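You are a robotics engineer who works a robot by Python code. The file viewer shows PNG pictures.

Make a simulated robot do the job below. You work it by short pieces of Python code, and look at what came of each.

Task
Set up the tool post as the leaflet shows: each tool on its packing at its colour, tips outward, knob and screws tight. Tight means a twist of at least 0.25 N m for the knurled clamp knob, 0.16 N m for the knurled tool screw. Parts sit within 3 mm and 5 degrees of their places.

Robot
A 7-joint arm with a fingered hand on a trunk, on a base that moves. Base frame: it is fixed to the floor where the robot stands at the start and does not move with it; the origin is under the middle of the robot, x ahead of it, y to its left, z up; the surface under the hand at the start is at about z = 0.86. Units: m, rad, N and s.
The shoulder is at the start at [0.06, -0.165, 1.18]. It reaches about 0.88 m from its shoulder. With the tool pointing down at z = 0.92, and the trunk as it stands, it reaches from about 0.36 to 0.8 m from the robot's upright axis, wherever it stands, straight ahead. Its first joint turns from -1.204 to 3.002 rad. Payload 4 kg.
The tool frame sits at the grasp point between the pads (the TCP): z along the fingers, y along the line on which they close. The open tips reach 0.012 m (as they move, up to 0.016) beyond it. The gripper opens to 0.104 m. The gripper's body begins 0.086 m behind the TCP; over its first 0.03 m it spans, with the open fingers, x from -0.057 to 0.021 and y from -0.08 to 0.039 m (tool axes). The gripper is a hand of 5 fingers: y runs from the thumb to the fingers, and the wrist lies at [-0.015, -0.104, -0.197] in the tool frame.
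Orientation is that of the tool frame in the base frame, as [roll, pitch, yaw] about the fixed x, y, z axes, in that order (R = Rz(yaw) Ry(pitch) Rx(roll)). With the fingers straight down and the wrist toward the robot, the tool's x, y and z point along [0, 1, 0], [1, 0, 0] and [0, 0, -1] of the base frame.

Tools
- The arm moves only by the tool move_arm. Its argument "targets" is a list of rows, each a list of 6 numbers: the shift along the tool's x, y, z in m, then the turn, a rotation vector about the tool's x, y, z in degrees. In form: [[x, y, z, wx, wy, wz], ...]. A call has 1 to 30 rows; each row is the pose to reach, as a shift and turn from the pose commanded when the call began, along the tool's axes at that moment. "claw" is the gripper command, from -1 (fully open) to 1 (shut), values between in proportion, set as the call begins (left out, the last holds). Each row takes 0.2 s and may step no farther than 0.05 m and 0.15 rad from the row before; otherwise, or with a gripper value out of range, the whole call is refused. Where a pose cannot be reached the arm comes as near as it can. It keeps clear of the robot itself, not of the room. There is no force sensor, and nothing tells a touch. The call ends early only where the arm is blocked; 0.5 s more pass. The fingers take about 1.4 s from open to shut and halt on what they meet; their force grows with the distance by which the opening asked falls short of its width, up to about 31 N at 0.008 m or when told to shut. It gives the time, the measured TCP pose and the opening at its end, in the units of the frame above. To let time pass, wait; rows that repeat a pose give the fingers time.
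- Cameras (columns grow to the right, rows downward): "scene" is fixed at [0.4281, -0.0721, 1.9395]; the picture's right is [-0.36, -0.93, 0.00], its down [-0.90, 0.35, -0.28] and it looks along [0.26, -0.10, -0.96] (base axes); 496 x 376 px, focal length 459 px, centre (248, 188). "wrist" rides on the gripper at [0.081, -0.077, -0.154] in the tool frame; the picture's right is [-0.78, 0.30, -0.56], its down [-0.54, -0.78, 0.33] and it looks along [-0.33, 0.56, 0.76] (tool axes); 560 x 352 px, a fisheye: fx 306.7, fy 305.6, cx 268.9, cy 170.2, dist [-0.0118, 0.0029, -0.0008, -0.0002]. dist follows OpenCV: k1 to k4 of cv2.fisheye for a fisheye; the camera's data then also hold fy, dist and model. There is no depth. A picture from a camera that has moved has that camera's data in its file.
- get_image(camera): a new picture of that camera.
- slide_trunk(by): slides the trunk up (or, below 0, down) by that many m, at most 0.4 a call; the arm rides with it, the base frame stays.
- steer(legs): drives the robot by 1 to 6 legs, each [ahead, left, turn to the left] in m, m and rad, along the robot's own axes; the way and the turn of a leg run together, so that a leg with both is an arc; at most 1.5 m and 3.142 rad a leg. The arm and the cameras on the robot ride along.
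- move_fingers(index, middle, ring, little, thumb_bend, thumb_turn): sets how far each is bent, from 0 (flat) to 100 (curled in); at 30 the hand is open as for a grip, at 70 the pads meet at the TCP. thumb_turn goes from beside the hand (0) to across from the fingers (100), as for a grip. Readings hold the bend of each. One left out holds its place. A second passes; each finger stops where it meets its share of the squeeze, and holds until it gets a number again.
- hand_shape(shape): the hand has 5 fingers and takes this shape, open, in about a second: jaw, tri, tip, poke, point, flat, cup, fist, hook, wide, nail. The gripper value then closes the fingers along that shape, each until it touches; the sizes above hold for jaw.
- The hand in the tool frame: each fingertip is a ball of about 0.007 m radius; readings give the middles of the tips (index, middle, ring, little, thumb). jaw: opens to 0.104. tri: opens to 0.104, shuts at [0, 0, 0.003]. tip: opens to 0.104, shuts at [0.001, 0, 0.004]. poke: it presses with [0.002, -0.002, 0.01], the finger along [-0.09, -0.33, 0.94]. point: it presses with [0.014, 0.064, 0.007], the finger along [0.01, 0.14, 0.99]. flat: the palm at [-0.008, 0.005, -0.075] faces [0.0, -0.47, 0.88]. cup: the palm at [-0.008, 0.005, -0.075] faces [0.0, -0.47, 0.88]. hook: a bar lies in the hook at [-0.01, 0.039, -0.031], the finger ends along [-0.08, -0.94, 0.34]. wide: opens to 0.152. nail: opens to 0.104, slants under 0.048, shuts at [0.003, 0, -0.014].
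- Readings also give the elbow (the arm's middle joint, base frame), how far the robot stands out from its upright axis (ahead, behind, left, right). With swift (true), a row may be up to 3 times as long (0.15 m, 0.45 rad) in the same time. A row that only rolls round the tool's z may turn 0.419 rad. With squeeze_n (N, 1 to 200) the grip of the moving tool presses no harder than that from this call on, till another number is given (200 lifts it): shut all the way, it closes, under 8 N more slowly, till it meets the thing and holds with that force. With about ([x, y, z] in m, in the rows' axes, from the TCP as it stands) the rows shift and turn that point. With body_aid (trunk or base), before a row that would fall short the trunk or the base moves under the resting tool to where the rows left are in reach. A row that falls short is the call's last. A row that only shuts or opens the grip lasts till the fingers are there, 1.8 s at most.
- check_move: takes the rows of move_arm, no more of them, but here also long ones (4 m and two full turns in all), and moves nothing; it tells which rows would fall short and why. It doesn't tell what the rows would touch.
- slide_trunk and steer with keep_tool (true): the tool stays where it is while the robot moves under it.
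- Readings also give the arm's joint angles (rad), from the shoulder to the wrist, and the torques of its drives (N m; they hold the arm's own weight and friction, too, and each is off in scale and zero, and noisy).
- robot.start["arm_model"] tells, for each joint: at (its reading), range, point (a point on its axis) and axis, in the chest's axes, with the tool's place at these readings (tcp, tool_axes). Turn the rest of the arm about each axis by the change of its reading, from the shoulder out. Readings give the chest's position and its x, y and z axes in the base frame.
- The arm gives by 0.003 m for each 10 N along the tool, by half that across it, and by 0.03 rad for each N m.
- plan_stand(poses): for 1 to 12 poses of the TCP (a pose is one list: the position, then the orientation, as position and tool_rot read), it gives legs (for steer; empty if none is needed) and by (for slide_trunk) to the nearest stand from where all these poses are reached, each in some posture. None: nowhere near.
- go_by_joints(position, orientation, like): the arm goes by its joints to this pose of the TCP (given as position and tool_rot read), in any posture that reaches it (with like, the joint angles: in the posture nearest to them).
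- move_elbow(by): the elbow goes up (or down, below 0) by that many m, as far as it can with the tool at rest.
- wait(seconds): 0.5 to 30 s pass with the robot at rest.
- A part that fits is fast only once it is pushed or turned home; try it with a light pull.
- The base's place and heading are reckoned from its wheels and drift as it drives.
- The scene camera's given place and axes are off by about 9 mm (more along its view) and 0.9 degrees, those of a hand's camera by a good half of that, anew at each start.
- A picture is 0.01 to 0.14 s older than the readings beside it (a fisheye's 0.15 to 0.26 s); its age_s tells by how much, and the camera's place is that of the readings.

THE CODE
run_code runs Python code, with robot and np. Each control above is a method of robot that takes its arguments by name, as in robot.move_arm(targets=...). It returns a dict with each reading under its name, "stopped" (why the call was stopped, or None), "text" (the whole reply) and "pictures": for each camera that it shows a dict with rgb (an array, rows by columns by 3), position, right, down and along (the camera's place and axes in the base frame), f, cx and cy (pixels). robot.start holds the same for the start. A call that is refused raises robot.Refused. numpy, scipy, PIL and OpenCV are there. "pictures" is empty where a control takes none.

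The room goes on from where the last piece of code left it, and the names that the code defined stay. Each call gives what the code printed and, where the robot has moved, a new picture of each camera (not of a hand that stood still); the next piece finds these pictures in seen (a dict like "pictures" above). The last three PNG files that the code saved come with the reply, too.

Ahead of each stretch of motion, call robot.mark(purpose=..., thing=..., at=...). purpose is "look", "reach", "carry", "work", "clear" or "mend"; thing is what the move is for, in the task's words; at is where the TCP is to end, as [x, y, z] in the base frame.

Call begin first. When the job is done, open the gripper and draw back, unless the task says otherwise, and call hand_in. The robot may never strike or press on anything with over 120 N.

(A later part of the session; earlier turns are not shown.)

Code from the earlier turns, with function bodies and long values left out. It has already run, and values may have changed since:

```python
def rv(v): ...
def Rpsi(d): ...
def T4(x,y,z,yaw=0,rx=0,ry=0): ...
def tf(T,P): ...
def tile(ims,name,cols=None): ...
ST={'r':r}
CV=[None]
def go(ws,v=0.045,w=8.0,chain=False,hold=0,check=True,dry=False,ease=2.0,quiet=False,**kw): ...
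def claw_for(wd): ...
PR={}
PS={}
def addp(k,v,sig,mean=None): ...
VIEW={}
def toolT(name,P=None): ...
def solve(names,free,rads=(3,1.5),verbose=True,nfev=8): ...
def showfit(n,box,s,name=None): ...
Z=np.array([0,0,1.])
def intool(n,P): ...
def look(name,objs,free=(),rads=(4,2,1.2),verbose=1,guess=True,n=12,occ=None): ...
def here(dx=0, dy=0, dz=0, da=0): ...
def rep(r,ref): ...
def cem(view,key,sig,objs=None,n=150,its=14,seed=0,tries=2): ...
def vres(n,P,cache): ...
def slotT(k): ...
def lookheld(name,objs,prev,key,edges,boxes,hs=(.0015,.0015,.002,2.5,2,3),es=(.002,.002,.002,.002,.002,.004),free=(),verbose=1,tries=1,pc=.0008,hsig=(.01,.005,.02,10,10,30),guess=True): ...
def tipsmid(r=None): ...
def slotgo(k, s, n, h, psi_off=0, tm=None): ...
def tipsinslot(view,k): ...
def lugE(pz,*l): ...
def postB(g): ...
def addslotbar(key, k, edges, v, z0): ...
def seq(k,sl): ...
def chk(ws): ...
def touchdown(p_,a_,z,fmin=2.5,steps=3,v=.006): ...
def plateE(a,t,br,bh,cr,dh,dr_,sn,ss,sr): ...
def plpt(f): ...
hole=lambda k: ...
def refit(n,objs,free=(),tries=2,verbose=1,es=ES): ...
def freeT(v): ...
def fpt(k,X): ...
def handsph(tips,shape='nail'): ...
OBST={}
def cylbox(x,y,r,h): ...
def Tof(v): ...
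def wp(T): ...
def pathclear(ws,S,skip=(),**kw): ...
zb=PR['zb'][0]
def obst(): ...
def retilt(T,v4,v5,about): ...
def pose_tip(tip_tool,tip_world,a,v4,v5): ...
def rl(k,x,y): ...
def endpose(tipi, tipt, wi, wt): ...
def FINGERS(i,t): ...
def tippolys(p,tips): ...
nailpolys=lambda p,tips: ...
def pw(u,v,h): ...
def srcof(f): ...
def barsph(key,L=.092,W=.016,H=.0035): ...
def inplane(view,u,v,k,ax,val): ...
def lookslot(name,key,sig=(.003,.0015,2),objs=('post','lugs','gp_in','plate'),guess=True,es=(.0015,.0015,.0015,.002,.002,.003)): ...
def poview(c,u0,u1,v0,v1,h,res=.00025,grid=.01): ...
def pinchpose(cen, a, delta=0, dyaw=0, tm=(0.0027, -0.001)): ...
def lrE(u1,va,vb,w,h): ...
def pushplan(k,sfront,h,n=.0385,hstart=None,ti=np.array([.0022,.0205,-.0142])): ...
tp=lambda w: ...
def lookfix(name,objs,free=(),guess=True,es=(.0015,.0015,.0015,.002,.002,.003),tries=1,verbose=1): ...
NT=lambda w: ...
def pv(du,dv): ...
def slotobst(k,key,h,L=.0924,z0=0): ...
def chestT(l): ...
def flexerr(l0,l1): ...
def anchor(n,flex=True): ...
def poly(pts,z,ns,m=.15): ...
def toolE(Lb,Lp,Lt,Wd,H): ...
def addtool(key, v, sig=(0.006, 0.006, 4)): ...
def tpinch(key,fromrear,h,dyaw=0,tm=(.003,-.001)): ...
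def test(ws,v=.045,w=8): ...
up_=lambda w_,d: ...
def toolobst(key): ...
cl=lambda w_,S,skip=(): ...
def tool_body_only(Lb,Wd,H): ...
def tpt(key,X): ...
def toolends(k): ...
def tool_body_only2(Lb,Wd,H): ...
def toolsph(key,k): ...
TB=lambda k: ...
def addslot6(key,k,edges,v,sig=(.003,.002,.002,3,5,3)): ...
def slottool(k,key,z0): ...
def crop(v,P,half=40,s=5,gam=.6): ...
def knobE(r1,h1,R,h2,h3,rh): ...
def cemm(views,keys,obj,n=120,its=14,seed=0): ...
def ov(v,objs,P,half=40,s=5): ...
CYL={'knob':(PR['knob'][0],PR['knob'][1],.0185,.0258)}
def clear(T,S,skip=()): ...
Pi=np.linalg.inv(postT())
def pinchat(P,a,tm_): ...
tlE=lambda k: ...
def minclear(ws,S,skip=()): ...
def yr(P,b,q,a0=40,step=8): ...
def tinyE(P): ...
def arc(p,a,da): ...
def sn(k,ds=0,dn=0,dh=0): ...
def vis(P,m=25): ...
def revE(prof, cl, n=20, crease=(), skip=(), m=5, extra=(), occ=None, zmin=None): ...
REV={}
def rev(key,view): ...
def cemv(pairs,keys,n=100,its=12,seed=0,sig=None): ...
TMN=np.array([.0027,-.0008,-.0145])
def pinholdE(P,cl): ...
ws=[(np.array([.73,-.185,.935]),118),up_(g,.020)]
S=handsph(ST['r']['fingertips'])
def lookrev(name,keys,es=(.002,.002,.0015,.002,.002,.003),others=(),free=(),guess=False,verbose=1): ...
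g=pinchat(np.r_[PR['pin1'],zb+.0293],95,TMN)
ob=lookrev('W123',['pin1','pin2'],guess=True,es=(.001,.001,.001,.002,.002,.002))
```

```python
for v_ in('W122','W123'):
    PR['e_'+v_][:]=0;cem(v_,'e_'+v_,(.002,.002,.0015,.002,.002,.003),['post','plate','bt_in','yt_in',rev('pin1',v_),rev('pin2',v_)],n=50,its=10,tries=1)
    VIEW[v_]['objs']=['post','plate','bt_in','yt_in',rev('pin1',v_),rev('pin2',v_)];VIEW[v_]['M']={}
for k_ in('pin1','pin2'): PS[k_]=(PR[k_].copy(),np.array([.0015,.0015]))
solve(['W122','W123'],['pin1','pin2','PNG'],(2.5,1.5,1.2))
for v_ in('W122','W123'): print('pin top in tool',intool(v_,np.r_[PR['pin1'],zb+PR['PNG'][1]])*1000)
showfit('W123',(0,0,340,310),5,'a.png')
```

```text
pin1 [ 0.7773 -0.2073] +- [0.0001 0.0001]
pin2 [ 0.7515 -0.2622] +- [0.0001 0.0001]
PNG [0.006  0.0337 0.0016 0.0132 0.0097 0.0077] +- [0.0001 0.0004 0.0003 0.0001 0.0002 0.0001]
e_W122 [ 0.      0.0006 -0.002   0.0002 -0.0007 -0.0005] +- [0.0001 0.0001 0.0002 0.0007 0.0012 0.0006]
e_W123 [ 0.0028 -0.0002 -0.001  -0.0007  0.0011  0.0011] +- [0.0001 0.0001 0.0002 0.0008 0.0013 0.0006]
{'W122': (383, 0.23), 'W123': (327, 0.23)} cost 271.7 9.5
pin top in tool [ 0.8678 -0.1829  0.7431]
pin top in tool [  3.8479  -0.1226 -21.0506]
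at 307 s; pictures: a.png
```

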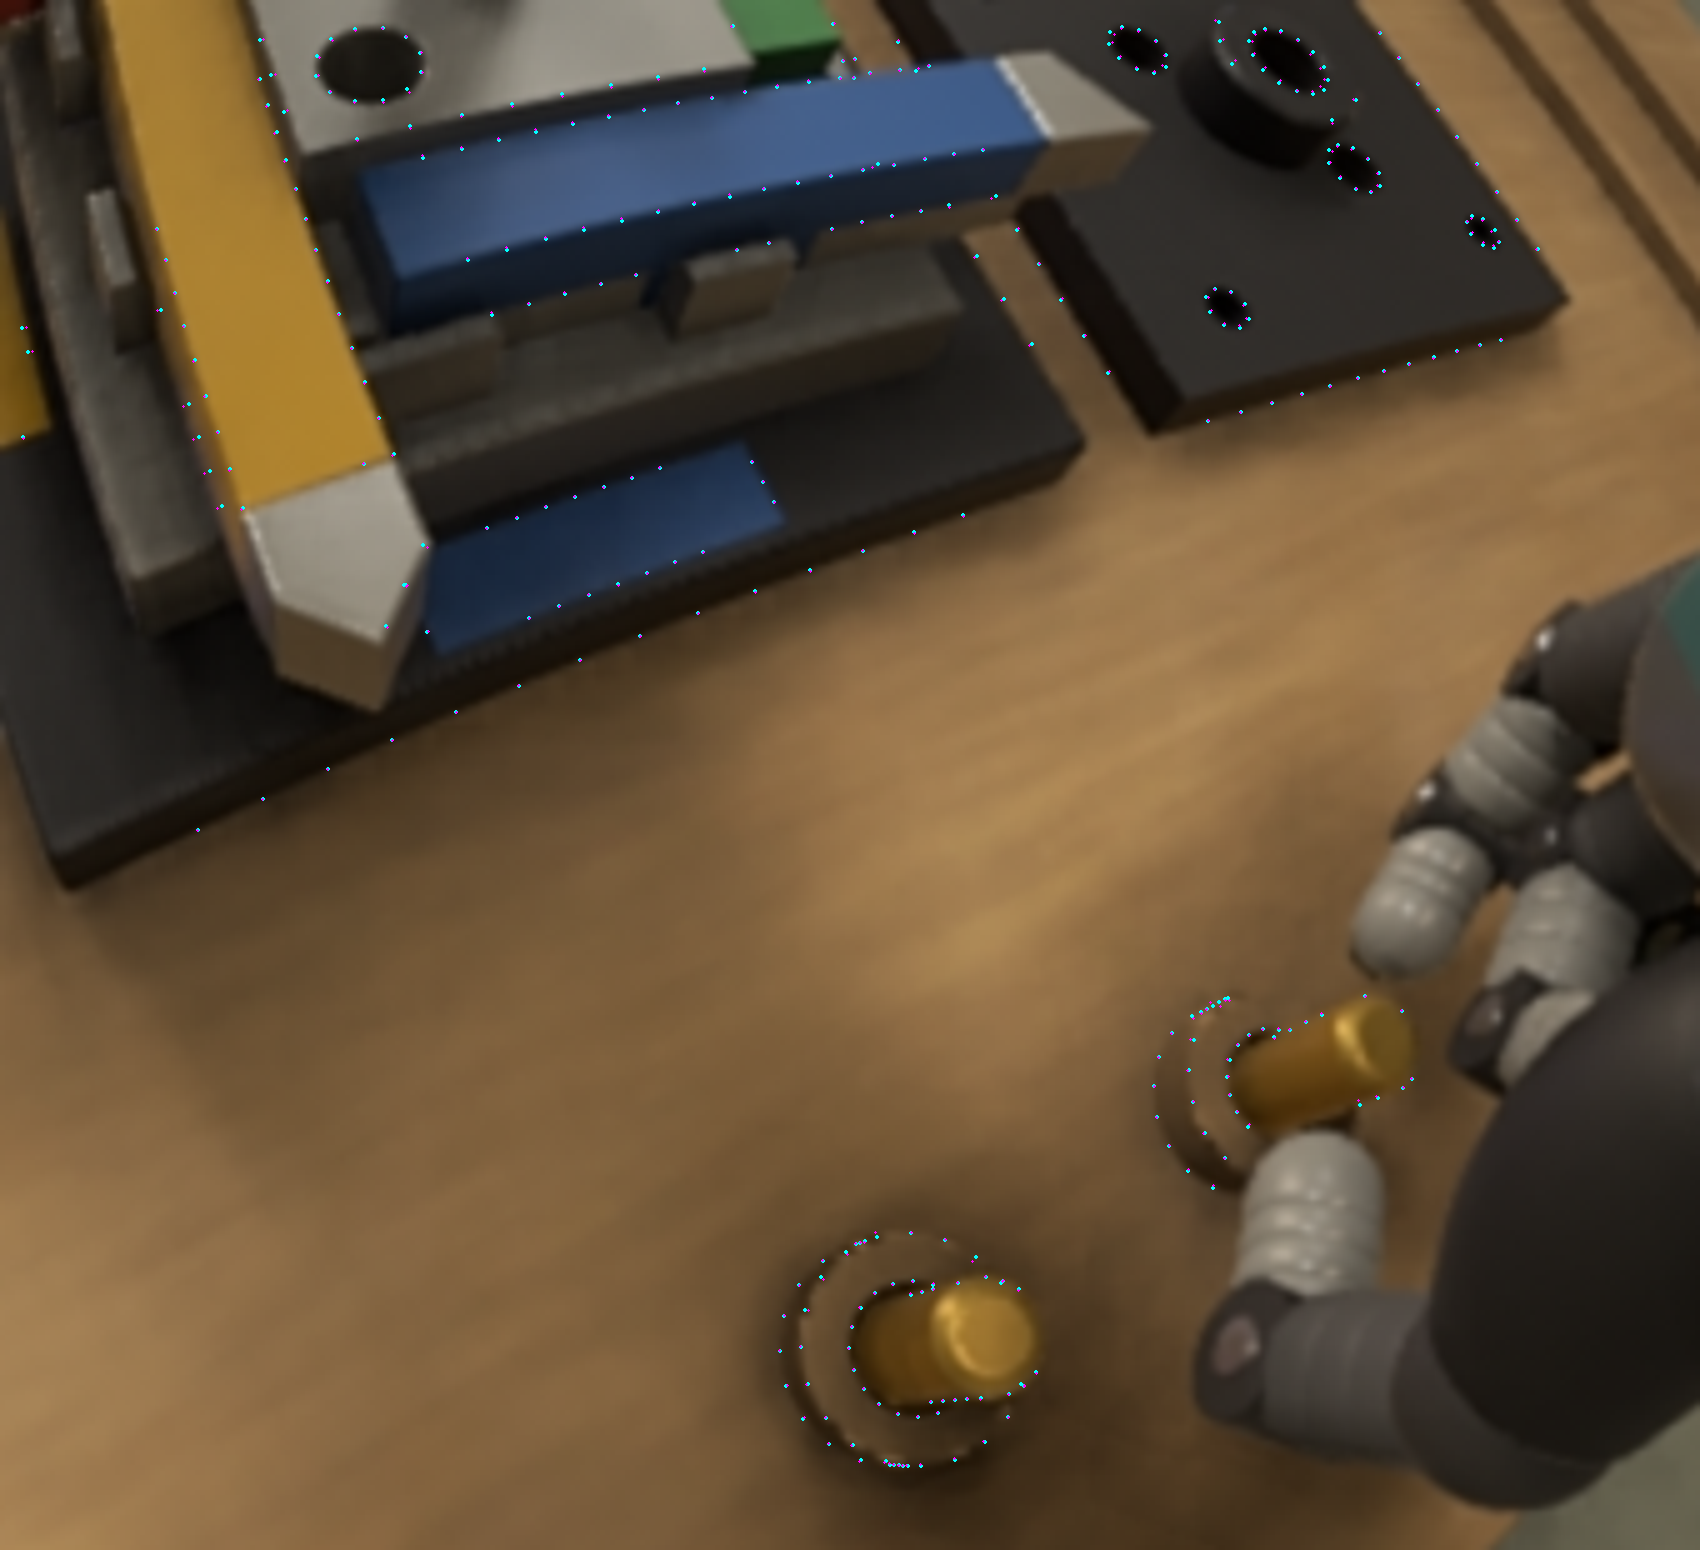

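```python
anchor('W123');ref=ST['r']
r=go([here(dx=.0011,dz=.0005)],hold=3,claw=1,squeeze_n=14)
gA=pinchat(pw(17.1,-17.1,50+12),35,TMN)
robot.mark(purpose='carry',thing='brass pin',at=[float(x) for x in gA[0]])
r=go([here(dz=.012),here(dz=.04)],v=[.006,.015]);rep(r,ref)
CYL.pop('pin1')
# a pin in the hand: top centre (x,y,z) in the tool frame and two tilts (deg)
def pinT(v): 
    T=np.eye(4);T[:3,:3]=rv(np.radians([v[3],v[4],0]))@np.diag([1.,-1,-1]);T[:3,3]=v[:3];return T
def pinE(P,cl,zmin=None):
    r_,h,c_=P['PNG'][:3];return revE([(r_-c_,0),(r_,-c_),(r_,-h+c_),(r_-c_,-h)],cl,m=10,zmin=zmin)
def heldrev(name,key,Ef,v0,sig,prior,tries=1,extra=None,others=(),es=None,guess=True,new=True,rads=(2,1.5,1.2)):
    if new: look(name,[],guess=guess)
    addp(key,v0,prior);REV[key]=((lambda P,v:toolT(v,P)@pinT(P[key])),Ef);o_=rev(key,name)
    if sig is not None: print(cemv([(name,o_)],[key],n=80,its=10,sig=sig))
    if others and es is not None: cemv([(name,x) for x in others],['e_'+name],n=50,its=9,sig=es)
    VIEW[name].update(objs=[o_]+list(others),M={},extra=extra or []);solve([name],[key],rads);return o_
tm_=tipsmid()
o_=heldrev('W124','hp124',pinE,[tm_[0],tm_[1],tm_[2]-.006,0,0],(.001,.001,.001,4,4),(.001,.001,.001,6,6))
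ov('W124',[o_],tf(toolT('W124'),[0,0,-.005]),50,9).save('a.png')
```

```text
t 309.7 pose [0.7797, -0.206, 0.8839, 95.2484, -0.3777, -0.1719] w 0.0062 stopped None | err mm [-0.4  0.9  1.2] [ 0.39 -0.19 -0.02]
   q [1.374, 0.485, -1.459, 0.429, 2.121, -1.545, -1.796] tau [24.92, 0.5, 3.78, 1.98, 0.54, -0.09, -0.13] tips [0.0038, 0.0092, -0.0132] [0.0024, -0.0126, -0.0153] chest z 1.1923
t 311.2 pose [0.7817, -0.2067, 0.9215, 94.6751, 0.1485, 0.1719] w 0.006 stopped None | err mm [ 1.6  0.2 -1.2] [-0.19  0.34  0.32]
   q [1.463, 0.531, -1.55, 0.518, 2.192, -1.557, -1.717] tau [25.19, -1.02, 4.54, 1.24, 0.6, -0.25, -0.17] tips [0.0038, 0.0092, -0.0132] [0.0024, -0.0126, -0.0153] chest z 1.1877
z 0.9215 cmd 0.9227 F [ 0.2  0.4 -1. ] tips [0.0038, 0.0092, -0.0132] [0.0024, -0.0126, -0.0153] w 0.006
(np.float64(6.9), array([ 0.0035, -0.0012, -0.0202,  0.5421,  0.5369]))
hp124 [ 0.004  -0.0007 -0.0205  1.2717  0.087 ] +- [0.0005 0.0007 0.0008 1.4691 0.8482]
e_W124 [ 0.  0.  0. -0.  0. -0.] +- [0.0015 0.0015 0.0015 0.002  0.002  0.002 ]
{'W124': (15, 0.23)} cost 3.7 1.9
at 311 s; pictures: scene, wrist, a.png
```

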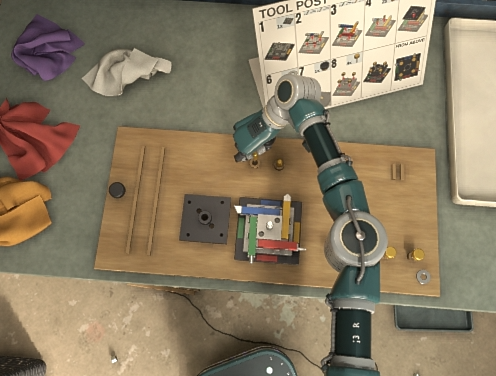

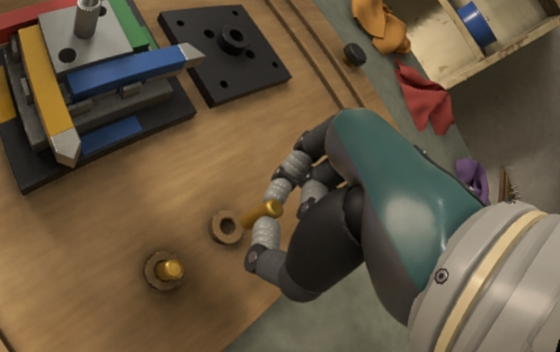

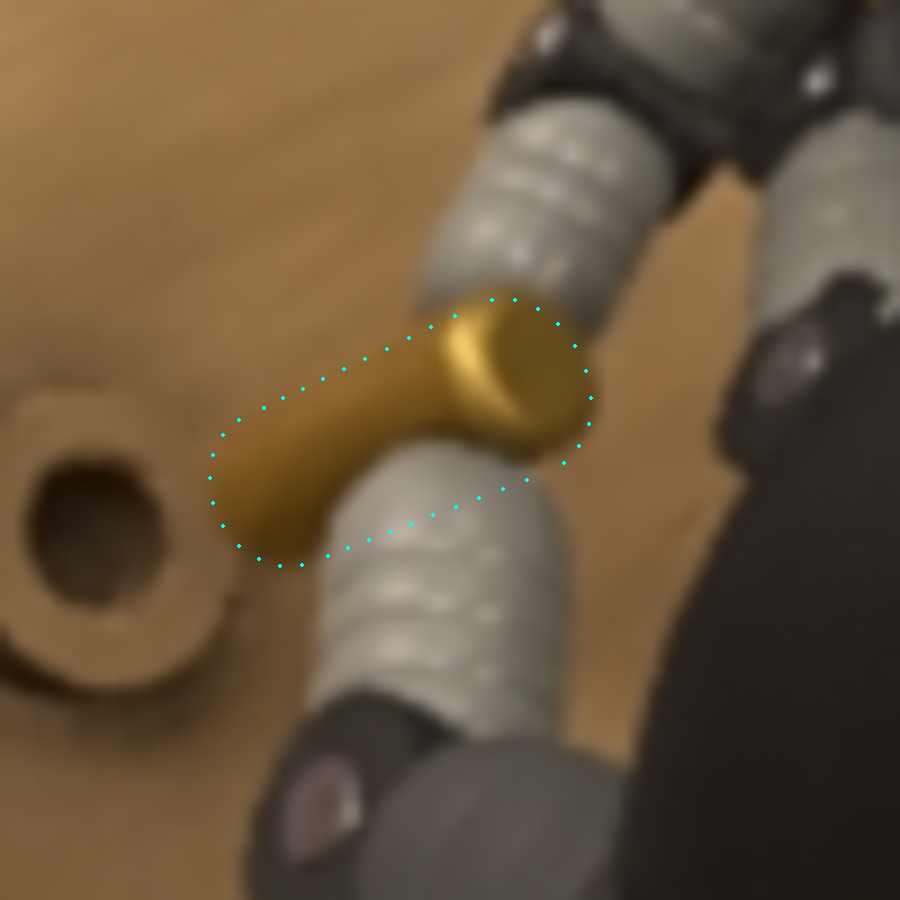

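```python
anchor('W124')
def pinsph(key): return np.c_[tf(pinT(PR[key]),[[0,0,-z_] for z_ in np.linspace(.006,.028,5)]),np.full(5,.006)]
tipT=tf(pinT(PR['hp124']),[0,0,-.034]);print(tipT)
HA=(17.1,-17.1);HB=(-17.1,17.1)
hv=pinchat(pw(*HA,50+12),35,tipT)
ws=[(np.array([.71,-.205,.955]),68),(hv[0]+Z*.012+pv(10,-3),38),hv]
S=np.r_[handsph(ST['r']['fingertips']),pinsph('hp124')];pathclear(ws,S);test(ws)
r=go(ws,v=[.03,.03,.012],w=7)
TOOLS=['gt_in','yt_in','rt_in','bt_in']
o_=heldrev('W125','hp125',pinE,PR['hp124'],(.0008,.0008,.0008,3,3),(.001,.001,.001,5,5),others=['post']+TOOLS,es=(.002,.002,.0015,.002,.002,.003),guess=False)
def pinrep(view,key,H):
    T=Pi@toolT(view)@pinT(PR[key]);a,b=tf(T,[[0,0,-PR['PNG'][1]],[0,0,0]])*1000;print('bottom - hole',(a-[*H,49.95]).round(1),'top',(b-[*H,49.95]).round(1));return a-[*H,49.95],b-[*H,49.95]
pinrep('W125','hp125',HA)
tile([ov('W125',[o_,'post'],pw(*HA,62),55,8),crop('W125',pw(*HA,62),55,8,.8)],'a.png')
```

```text
[ 0.0041 -0.0015  0.0135]
{'post': (np.float64(8.2), 0.98, 87), 'yt': (np.float64(20.2), 0.98, 89), 'bt': (np.float64(20.3), 0.98, 89), 'leaflet': (np.float64(28.3), 0.0, 75)}
10 every row is in reach
fingertips at the last pose, as now bent (base frame): [[0.622, -0.195, 0.956], [0.62, -0.211, 1.001], [0.628, -0.226, 1.009], [0.634, -0.236, 1.014], [0.604, -0.208, 0.958]]
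t 314.8 pose [0.6177, -0.2012, 0.9434, 35.3058, -0.1485, 0.0573] w 0.0051 stopped None | err mm [-1.3  1.7 -1.6] [ 0.31 -0.15  0.06]
   q [1.524, 1.353, -1.674, 2.011, 1.466, -0.792, 0.047] tau [12.25, -1.09, 6.95, 1.81, -0.04, 1.14, -0.17] tips [0.0038, 0.0077, -0.0138] [0.0024, -0.0126, -0.0153] chest z 1.1919
(np.float64(13.5), array([ 0.0043, -0.001 , -0.0202,  2.2438,  1.0623]))
hp125 [ 0.0047 -0.0005 -0.0203  3.1569 -0.1541] +- [0.0007 0.0008 0.001  1.8618 1.5154]
e_W125 [ 0.0005  0.0016 -0.0021  0.0037 -0.0003 -0.0015] +- [0.0001 0.0001 0.0002 0.0013 0.0016 0.001 ]
{'W125': (228, 0.25)} cost 113.5 7.9
bottom - hole [-4.3 -0.8  7.6] top [-3.4  0.8 41.2]
at 315 s; pictures: scene, wrist, a.png
```

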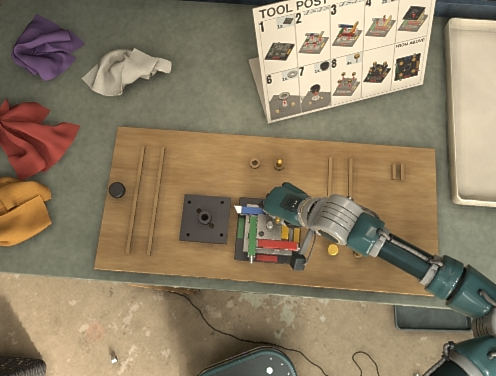

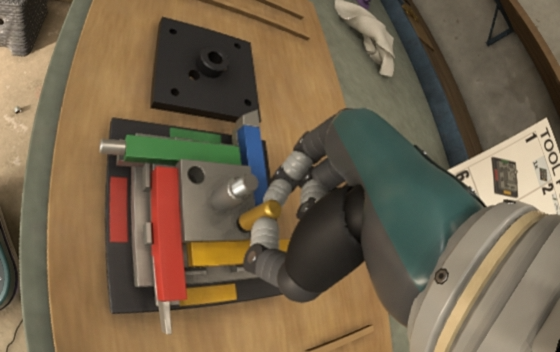

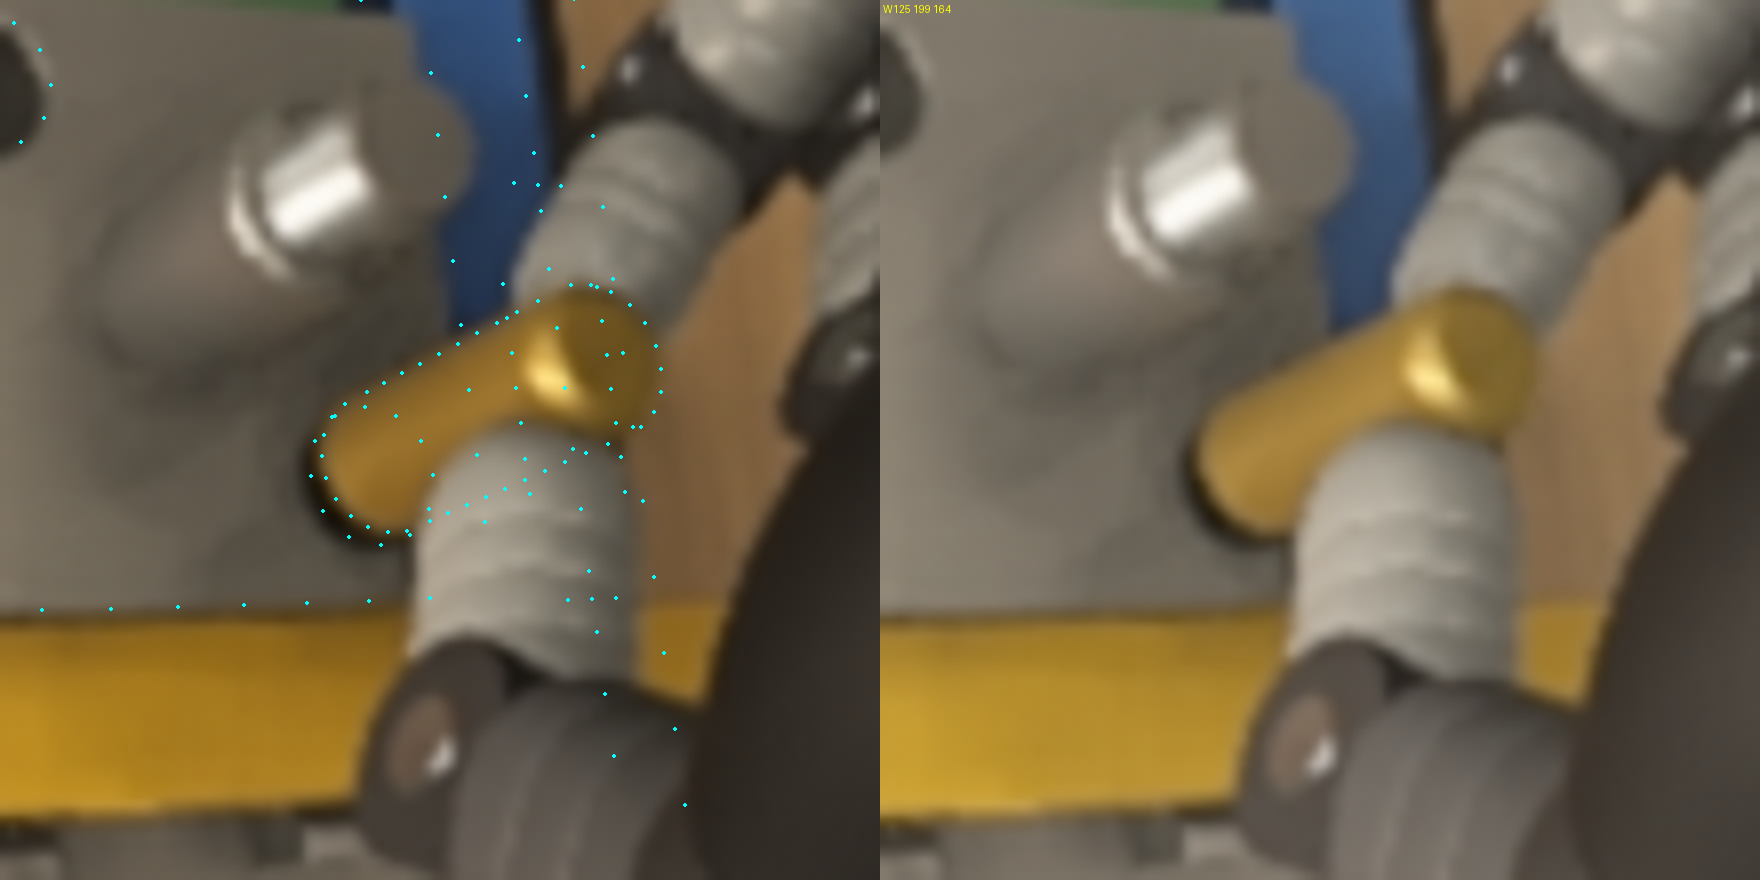

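```python
def uprightpose(key,Ptarget,a,k=1.,L=None):
    # tool pose that holds the round part upright, with its lower end at Ptarget
    L=PR['PNG'][1] if L is None else L;v=PR[key];tip=tf(pinT(v),[0,0,-L]);R=Rpsi(a)@rv(-k*np.radians([v[3],v[4],0]))
    return (np.array(Ptarget)-R@tip,a,-k*v[3],-k*v[4])
anchor('W125');ref=ST['r']
g=uprightpose('hp125',pw(*HA,50+3),35,.7);print(g)
r=go([g],v=.003,w=1)
o_=heldrev('W126','hp126',pinE,PR['hp125'],None,(.0007,.0007,.0007,2,2),others=['post']+TOOLS,es=(.0015,.0015,.0015,.002,.002,.002))
pinrep('W126','hp126',HA);rep(r,ref)
tile([ov('W126',[o_],pw(*HA,62),50,8),crop('W126',pw(*HA,62),50,8,.8)],'a.png')
```

```text
(array([ 0.6195, -0.2031,  0.9359]), 35, np.float64(-2.2098630534366874), np.float64(0.10787316244021619))
t 316.1 pose [0.6209, -0.2017, 0.9367, 35.0767, -2.2685, 0.0] w 0.0051 stopped None | err mm [1.4 1.4 0.8] [ 0.08 -0.06 -0.11]
   q [1.499, 1.356, -1.679, 2.004, 1.449, -0.733, 0.045] tau [12.31, -0.3, 7.55, 1.96, 0.06, 1.22, -0.14] tips [0.0038, 0.0077, -0.0138] [0.0024, -0.0126, -0.0153] chest z 1.1918
hp126 [ 0.0049 -0.0003 -0.0203  3.223  -0.4084] +- [0.0005 0.0005 0.0007 1.1753 1.0265]
e_W126 [ 0.0018  0.0002 -0.0032  0.0048 -0.0009  0.0008] +- [0.0001 0.0001 0.0002 0.0014 0.0016 0.001 ]
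{'W126': (214, 0.29)} cost 117.0 12.3
bottom - hole [0.8 1.6 0.8] top [ 0.9  2.4 34.5]
z 0.9367 cmd 0.9359 F [ 1.2  0.5 -2.2] tips [0.0038, 0.0077, -0.0138] [0.0024, -0.0126, -0.0153] w 0.0051
at 316 s; pictures: scene, wrist, a.png
```

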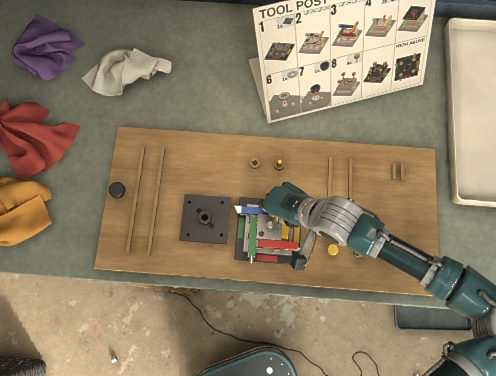

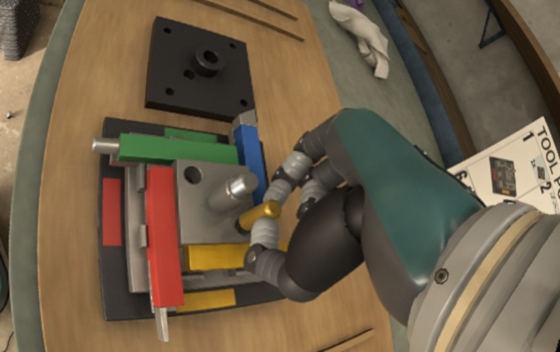

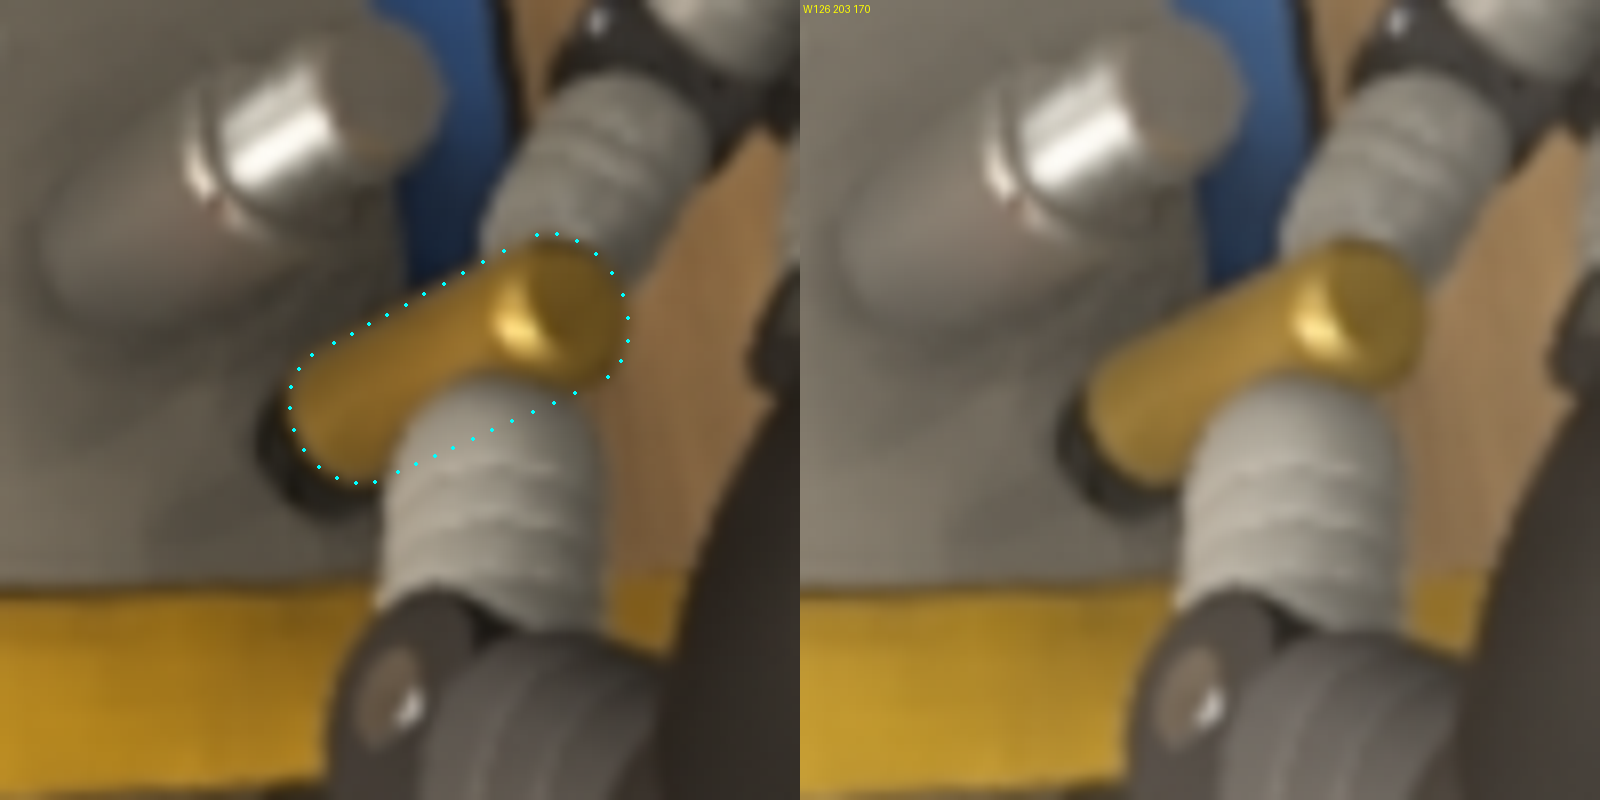

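```python
ref=ST['r'];v0=CV[0].copy();p0=v0[:3]+pv(-.8,-1.6)
r=go([(p0,*v0[3:]),(p0-Z*.008,*v0[3:])],v=[.0015,.003],w=1);rep(r,ref)
def pinE_in(P,cl,key,view):
    T=toolT(view,P)@pinT(P[key]);return pinE(P,cl,zmin=(zb+.04995-T[2,3])+.0005)
def lookpin(name,prev,key,H,sig=None):
    o_=heldrev(name,key,lambda P,cl:pinE_in(P,cl,key,name),PR[prev],sig,(.0007,.0007,.001,2,2),others=['post']+TOOLS,es=(.0015,.0015,.0015,.002,.002,.002))
    d=pinrep(name,key,H);tile([ov(name,[o_],pw(*H,58),50,8),crop(name,pw(*H,58),50,8,.8)],'a.png');return d
lookpin('W127','hp126','hp127',HA)
```

```text
t 317.9 pose [0.6215, -0.2049, 0.9274, 35.0767, -2.2685, 0.0] w 0.0051 stopped None | err mm [ 3.4 -0.7 -0.5] [ 0.08 -0.06 -0.11]
   q [1.478, 1.356, -1.688, 1.995, 1.44, -0.707, 0.037] tau [12.26, 0.03, 7.3, 2.57, -0.02, 1.19, -0.12] tips [0.0041, 0.0075, -0.013] [0.0024, -0.0126, -0.0153] chest z 1.1918
z 0.9274 cmd 0.9279 F [ 0.6 -0.  -0.1] tips [0.0041, 0.0075, -0.013] [0.0024, -0.0126, -0.0153] w 0.0051
hp127 [ 0.005  -0.0002 -0.0203  2.6135  0.3974] +- [0.0006 0.0006 0.001  1.7803 1.5965]
e_W127 [ 0.0023  0.0009 -0.0032  0.0027 -0.0007 -0.0014] +- [0.0001 0.0001 0.0001 0.0013 0.0015 0.001 ]
{'W127': (216, 0.37)} cost 130.0 10.0
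bottom - hole [ 1.6  0.6 -8.8] top [ 2.   0.8 24.9]
at 318 s; pictures: scene, wrist, a.png
```

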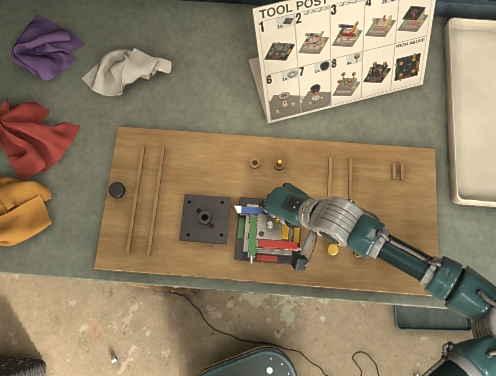

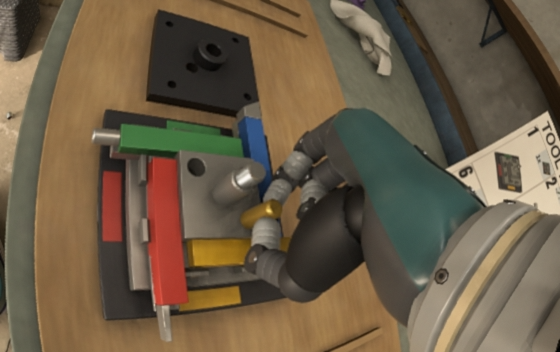

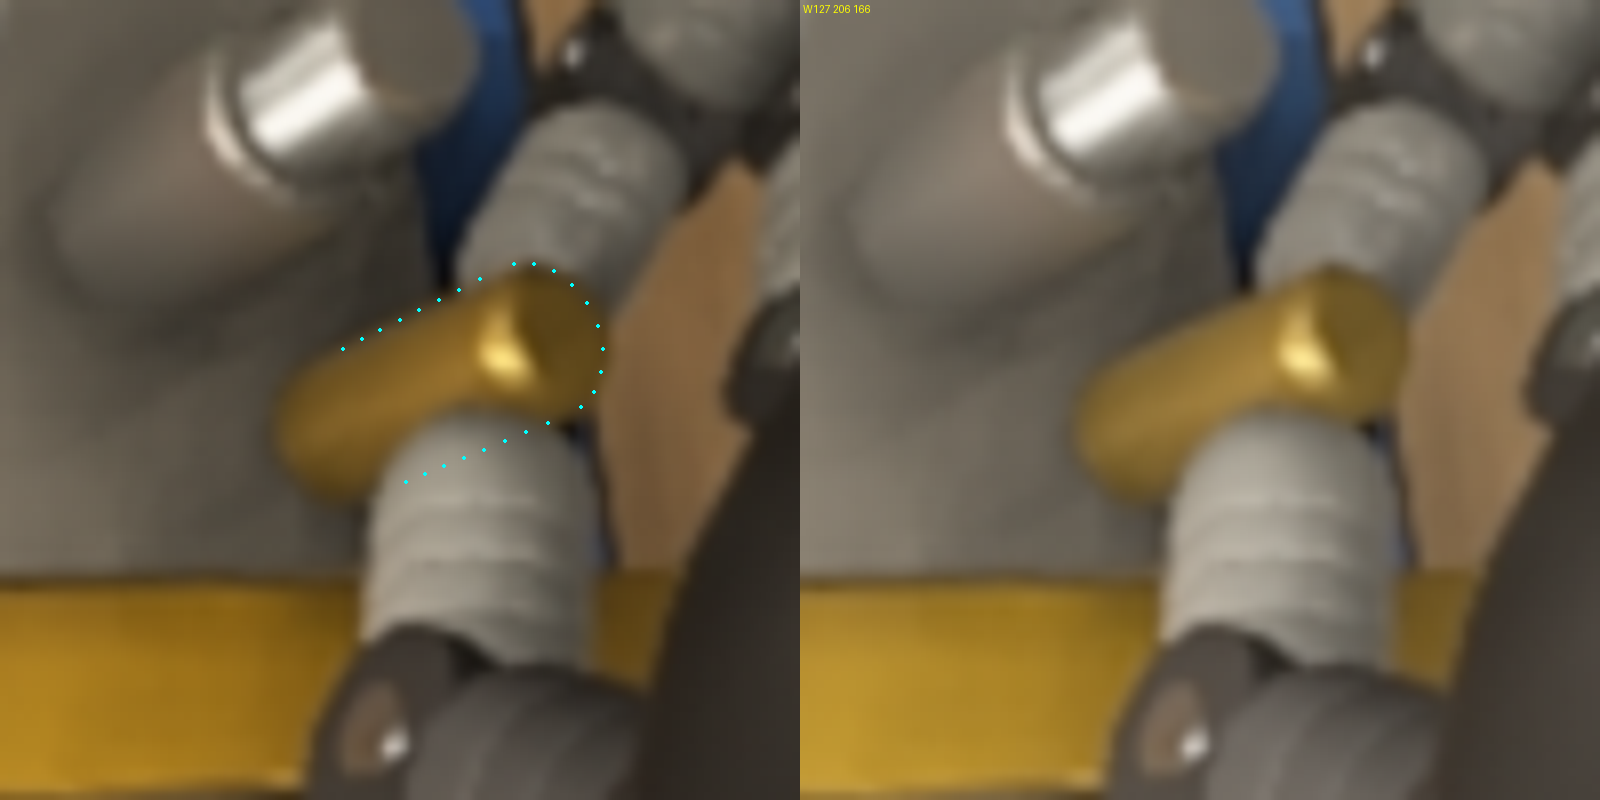

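```python
robot.mark(purpose='work',thing='brass pin',at=[float(x) for x in CV[0][:3]-Z*.009])
v0=CV[0].copy()
r=go([(v0[:3]-Z*.009+pv(-.5,0),*v0[3:])],v=.003,squeeze_n=24);rep(r,ref)
lookpin('W128','hp127','hp128',HA,(.0005,.0005,.002,1,1));print(tf(Pi@toolT('W128'),np.array(r['fingertips'])[[0,4]])*1000)
```

```text
t 319.3 pose [0.6214, -0.2041, 0.9191, 35.0767, -2.3258, 0.0] w 0.0053 stopped None | err mm [ 3.7 -0.1  0.2] [ 0.08 -0.12 -0.11]
   q [1.463, 1.353, -1.693, 1.995, 1.421, -0.688, 0.044] tau [11.66, -0.93, 6.72, 3.58, 0.23, 0.96, -0.1] tips [0.0047, 0.0084, -0.0139] [0.0024, -0.0133, -0.0148] chest z 1.1919
z 0.9191 cmd 0.9189 F [ 2.1 -1.4  0.8] tips [0.0047, 0.0084, -0.0139] [0.0024, -0.0133, -0.0148] w 0.0053
(np.float64(3.6), array([ 0.0049, -0.0003, -0.0205,  2.818 ,  0.2216]))
hp128 [ 0.0047 -0.0003 -0.0207  2.4986  0.3696] +- [0.0004 0.0006 0.0008 1.8209 1.7493]
e_W128 [ 0.0012  0.0008 -0.0025  0.0024  0.0006  0.    ] +- [0.0001 0.0001 0.0001 0.0013 0.0015 0.001 ]
{'W128': (203, 0.3)} cost 107.2 5.6
bottom - hole [  0.8   0.5 -16.3] top [ 1.1  0.5 17.4]
[[ 22.5817  -8.7968  60.8914]
 [ 13.8646 -28.8227  60.9905]]
at 319 s; pictures: scene, wrist, a.png
```

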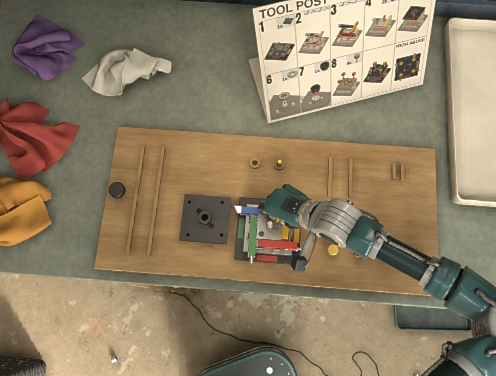

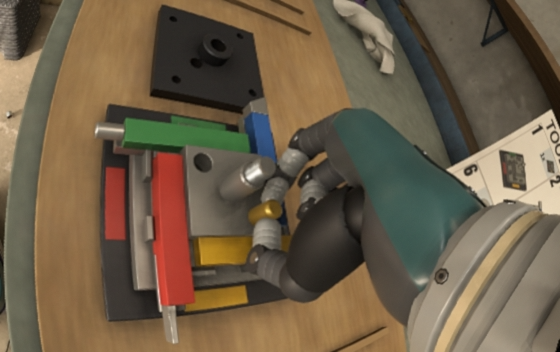

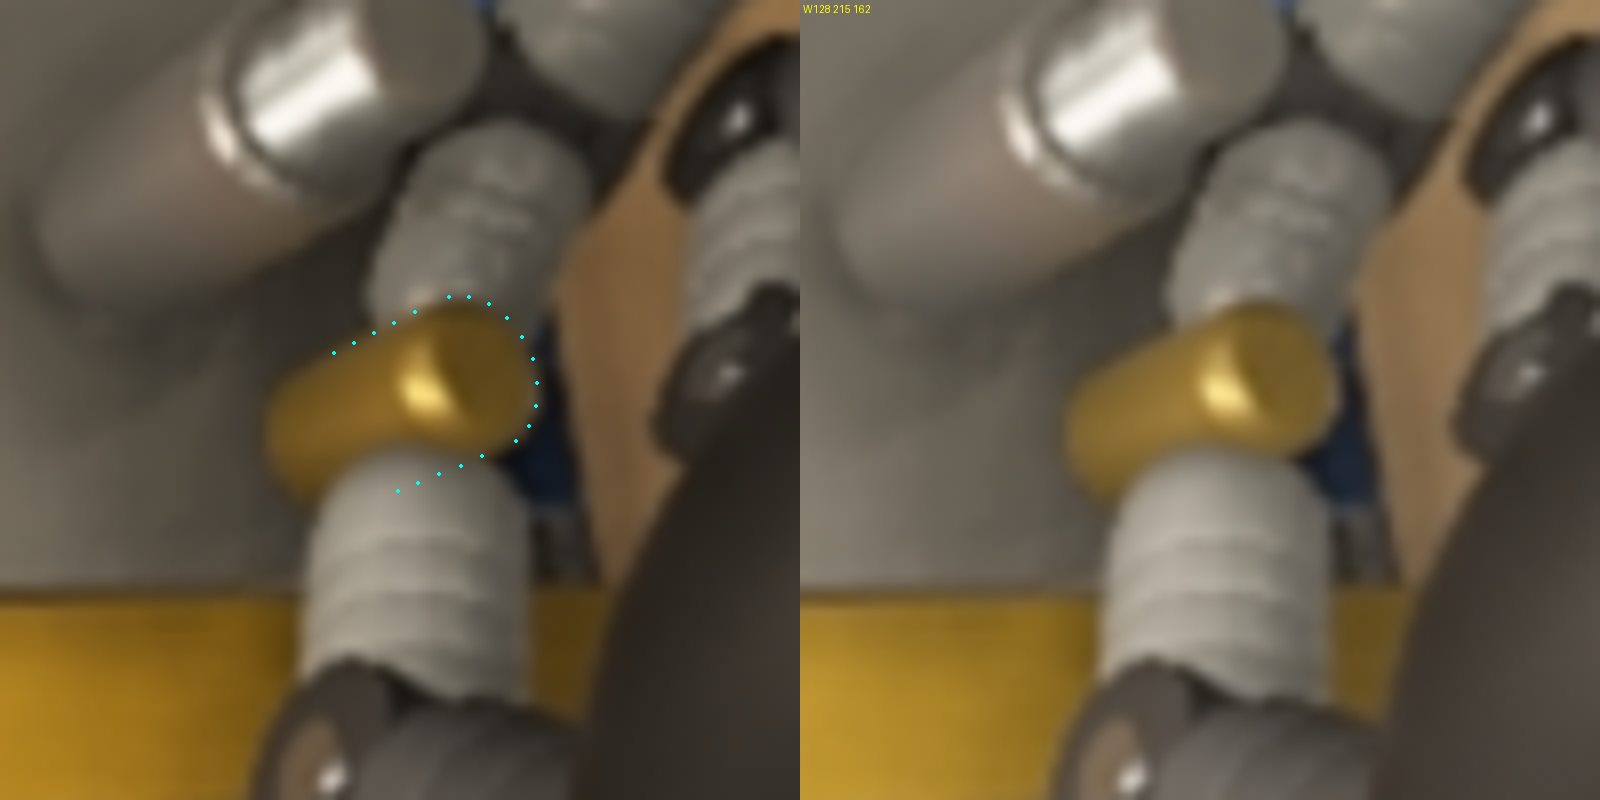

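```python
v0=CV[0].copy();ref2=ST['r']
r=go([(v0[:3]-Z*.0035+pv(-.5,.5),*v0[3:])],v=.002);rep(r,ref2)
lookpin('W129','hp128','hp129',HA,(.0005,.0005,.002,1,1));print(tf(Pi@toolT('W129'),np.array(r['fingertips'])[[0,4]])*1000)
```

```text
t 320.5 pose [0.6199, -0.2023, 0.9167, 34.5566, -2.2112, 0.2292] w 0.005 stopped None | err mm [2.5 1.1 1.3] [-0.44 -0.    0.12]
   q [1.459, 1.353, -1.695, 2.0, 1.405, -0.686, 0.068] tau [11.34, -1.67, 6.53, 4.33, 0.49, 1.09, -0.09] tips [0.0034, 0.0099, -0.0142] [0.0024, -0.0133, -0.0148] chest z 1.1924
z 0.9167 cmd 0.9154 F [ 0.3 -1.7  0.5] tips [0.0034, 0.0099, -0.0142] [0.0024, -0.0133, -0.0148] w 0.005
(np.float64(3.9), array([ 0.0046, -0.0003, -0.0213,  2.561 ,  0.3018]))
hp129 [ 0.0044 -0.0005 -0.0207  2.9459 -0.219 ] +- [0.0004 0.0006 0.0008 1.8656 1.8152]
e_W129 [-0.0002  0.0011 -0.0026  0.0027 -0.     -0.0001] +- [0.0001 0.0001 0.0001 0.0012 0.0016 0.001 ]
{'W129': (197, 0.26)} cost 92.3 5.7
bottom - hole [ -0.3   0.3 -18.4] top [-0.1  0.7 15.3]
[[ 23.1927  -7.6848  59.1618]
 [ 12.4235 -28.2642  58.8763]]
at 321 s; pictures: scene, wrist, a.png
```

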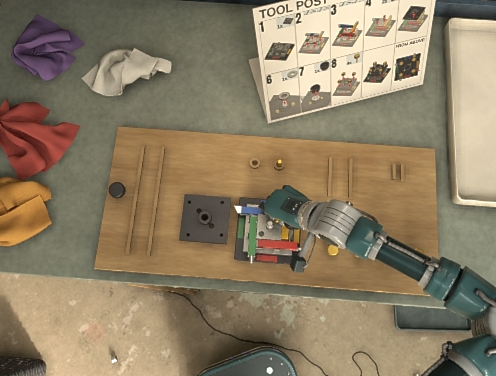

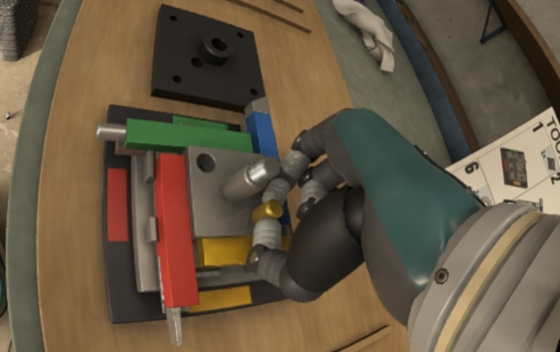

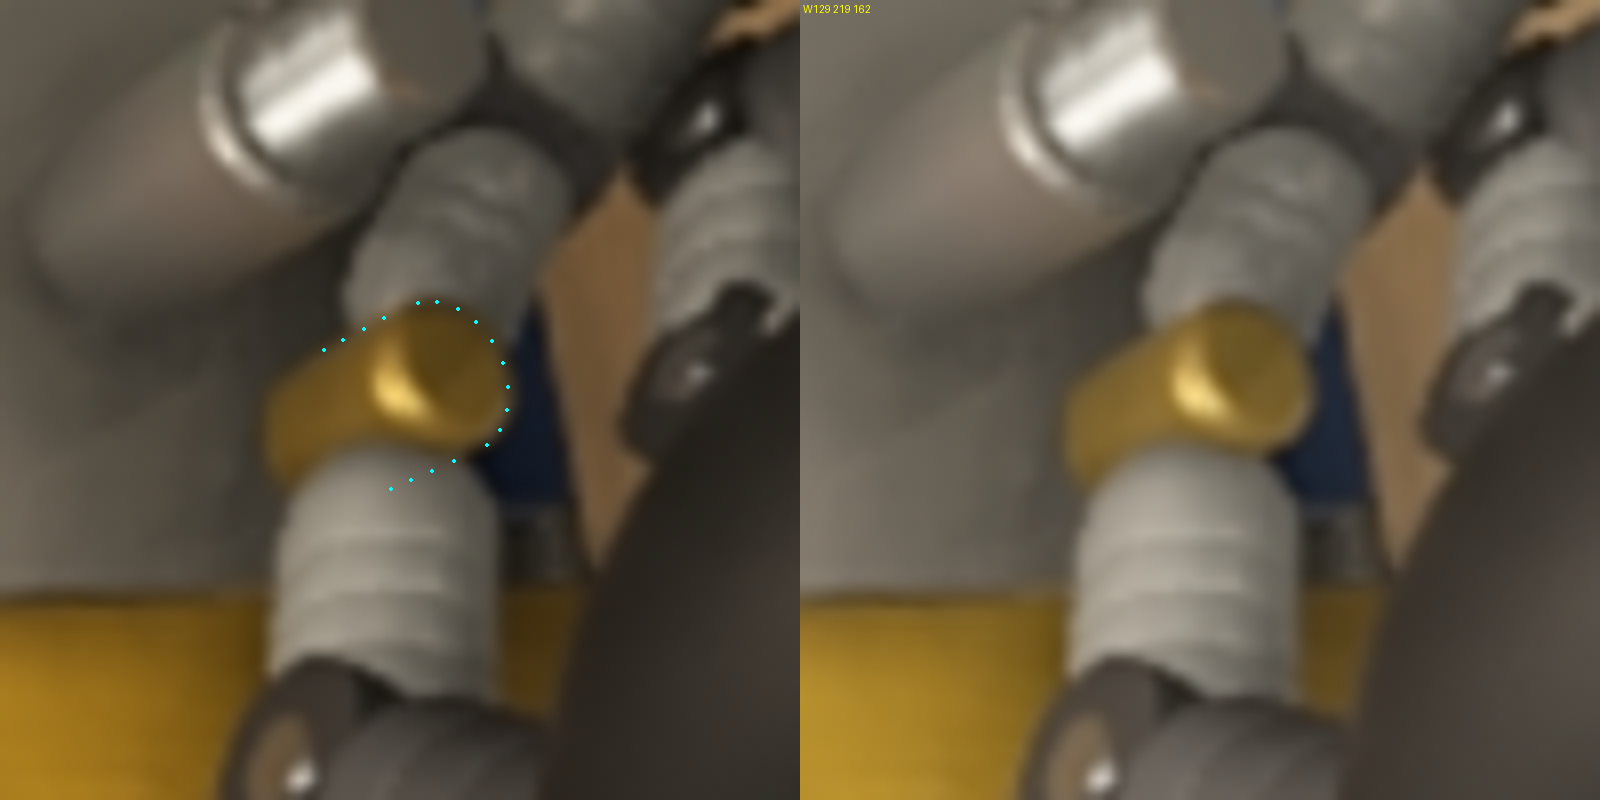

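```python
v0=CV[0].copy()
r=go([(v0[:3]+Z*.0003,*v0[3:]),(v0[:3]+Z*.005,v0[3],0,0)],v=[.0003,.005],w=2,claw=claw_for(.018),squeeze_n=200);rep(r,ref2)
def pininE(P,cl,key):
    r_,h,c_=P['PNG'][:3];t=P[key][2];return revE([(r_-c_,t),(r_,t-c_),(r_,0.0)],cl,m=4,n=24)
for k_,H in(('pinA',HA),('pinB',HB)):
    addp(k_,[H[0]/1000,H[1]/1000,.012],[.0003,.0003,.005]);REV[k_]=((lambda k_:lambda P,v:T4(*P['post'][:2],P['zb'][0]+.04995,P['post'][2])@T4(P[k_][0],P[k_][1],0,0))(k_),(lambda k_:lambda P,cl:pininE(P,cl,k_))(k_))
def lookpinin(name,keys,H):
    lookfix(name,['post']+TOOLS,verbose=0);ob=[rev(k_,name) for k_ in keys]
    for k_,o_ in zip(keys,ob): print(cemv([(name,o_)],[k_],n=60,its=9,sig=(.0002,.0002,.003)))
    VIEW[name]['objs']+=ob;solve([name],keys,(1.5,1.2));tile([ov(name,ob,pw(*H,58),50,8),crop(name,pw(*H,58),50,8,.8)],'a.png');print(tf(Pi@toolT(name),np.array(ST['r']['fingertips'])[[0,4]])*1000)
lookpinin('W130',['pinA'],HA)
```

```text
t 323.6 pose [0.6183, -0.202, 0.9196, 35.0767, -0.034, 0.0] w 0.0182 stopped None | err mm [ 0.9  1.4 -0.8] [ 0.08 -0.03  0.  ]
   q [1.471, 1.339, -1.688, 1.997, 1.415, -0.742, 0.065] tau [13.06, -0.53, 7.36, 2.02, 0.05, 0.92, -0.15] tips [0.0022, 0.0165, -0.0128] [0.0028, -0.0168, -0.0152] chest z 1.1925
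z 0.9196 cmd 0.9204 F [-0.9  2.  -1.3] tips [0.0022, 0.0165, -0.0128] [0.0028, -0.0168, -0.0152] w 0.0182
(np.float64(6.2), array([ 0.0171, -0.0172,  0.0078]))
pinA [ 0.0172 -0.0175  0.0064] +- [0.0003 0.0002 0.0005]
e_W130 [ 0.0006  0.0009 -0.0045  0.0027 -0.0008 -0.001 ] +- [0.0001 0.0001 0.0001 0.0013 0.0015 0.001 ]
{'W130': (212, 0.29)} cost 107.0 15.0
[[ 24.3828  -2.212   58.3831]
 [  7.4254 -30.8713  60.8673]]
at 324 s; pictures: scene, wrist, a.png
```

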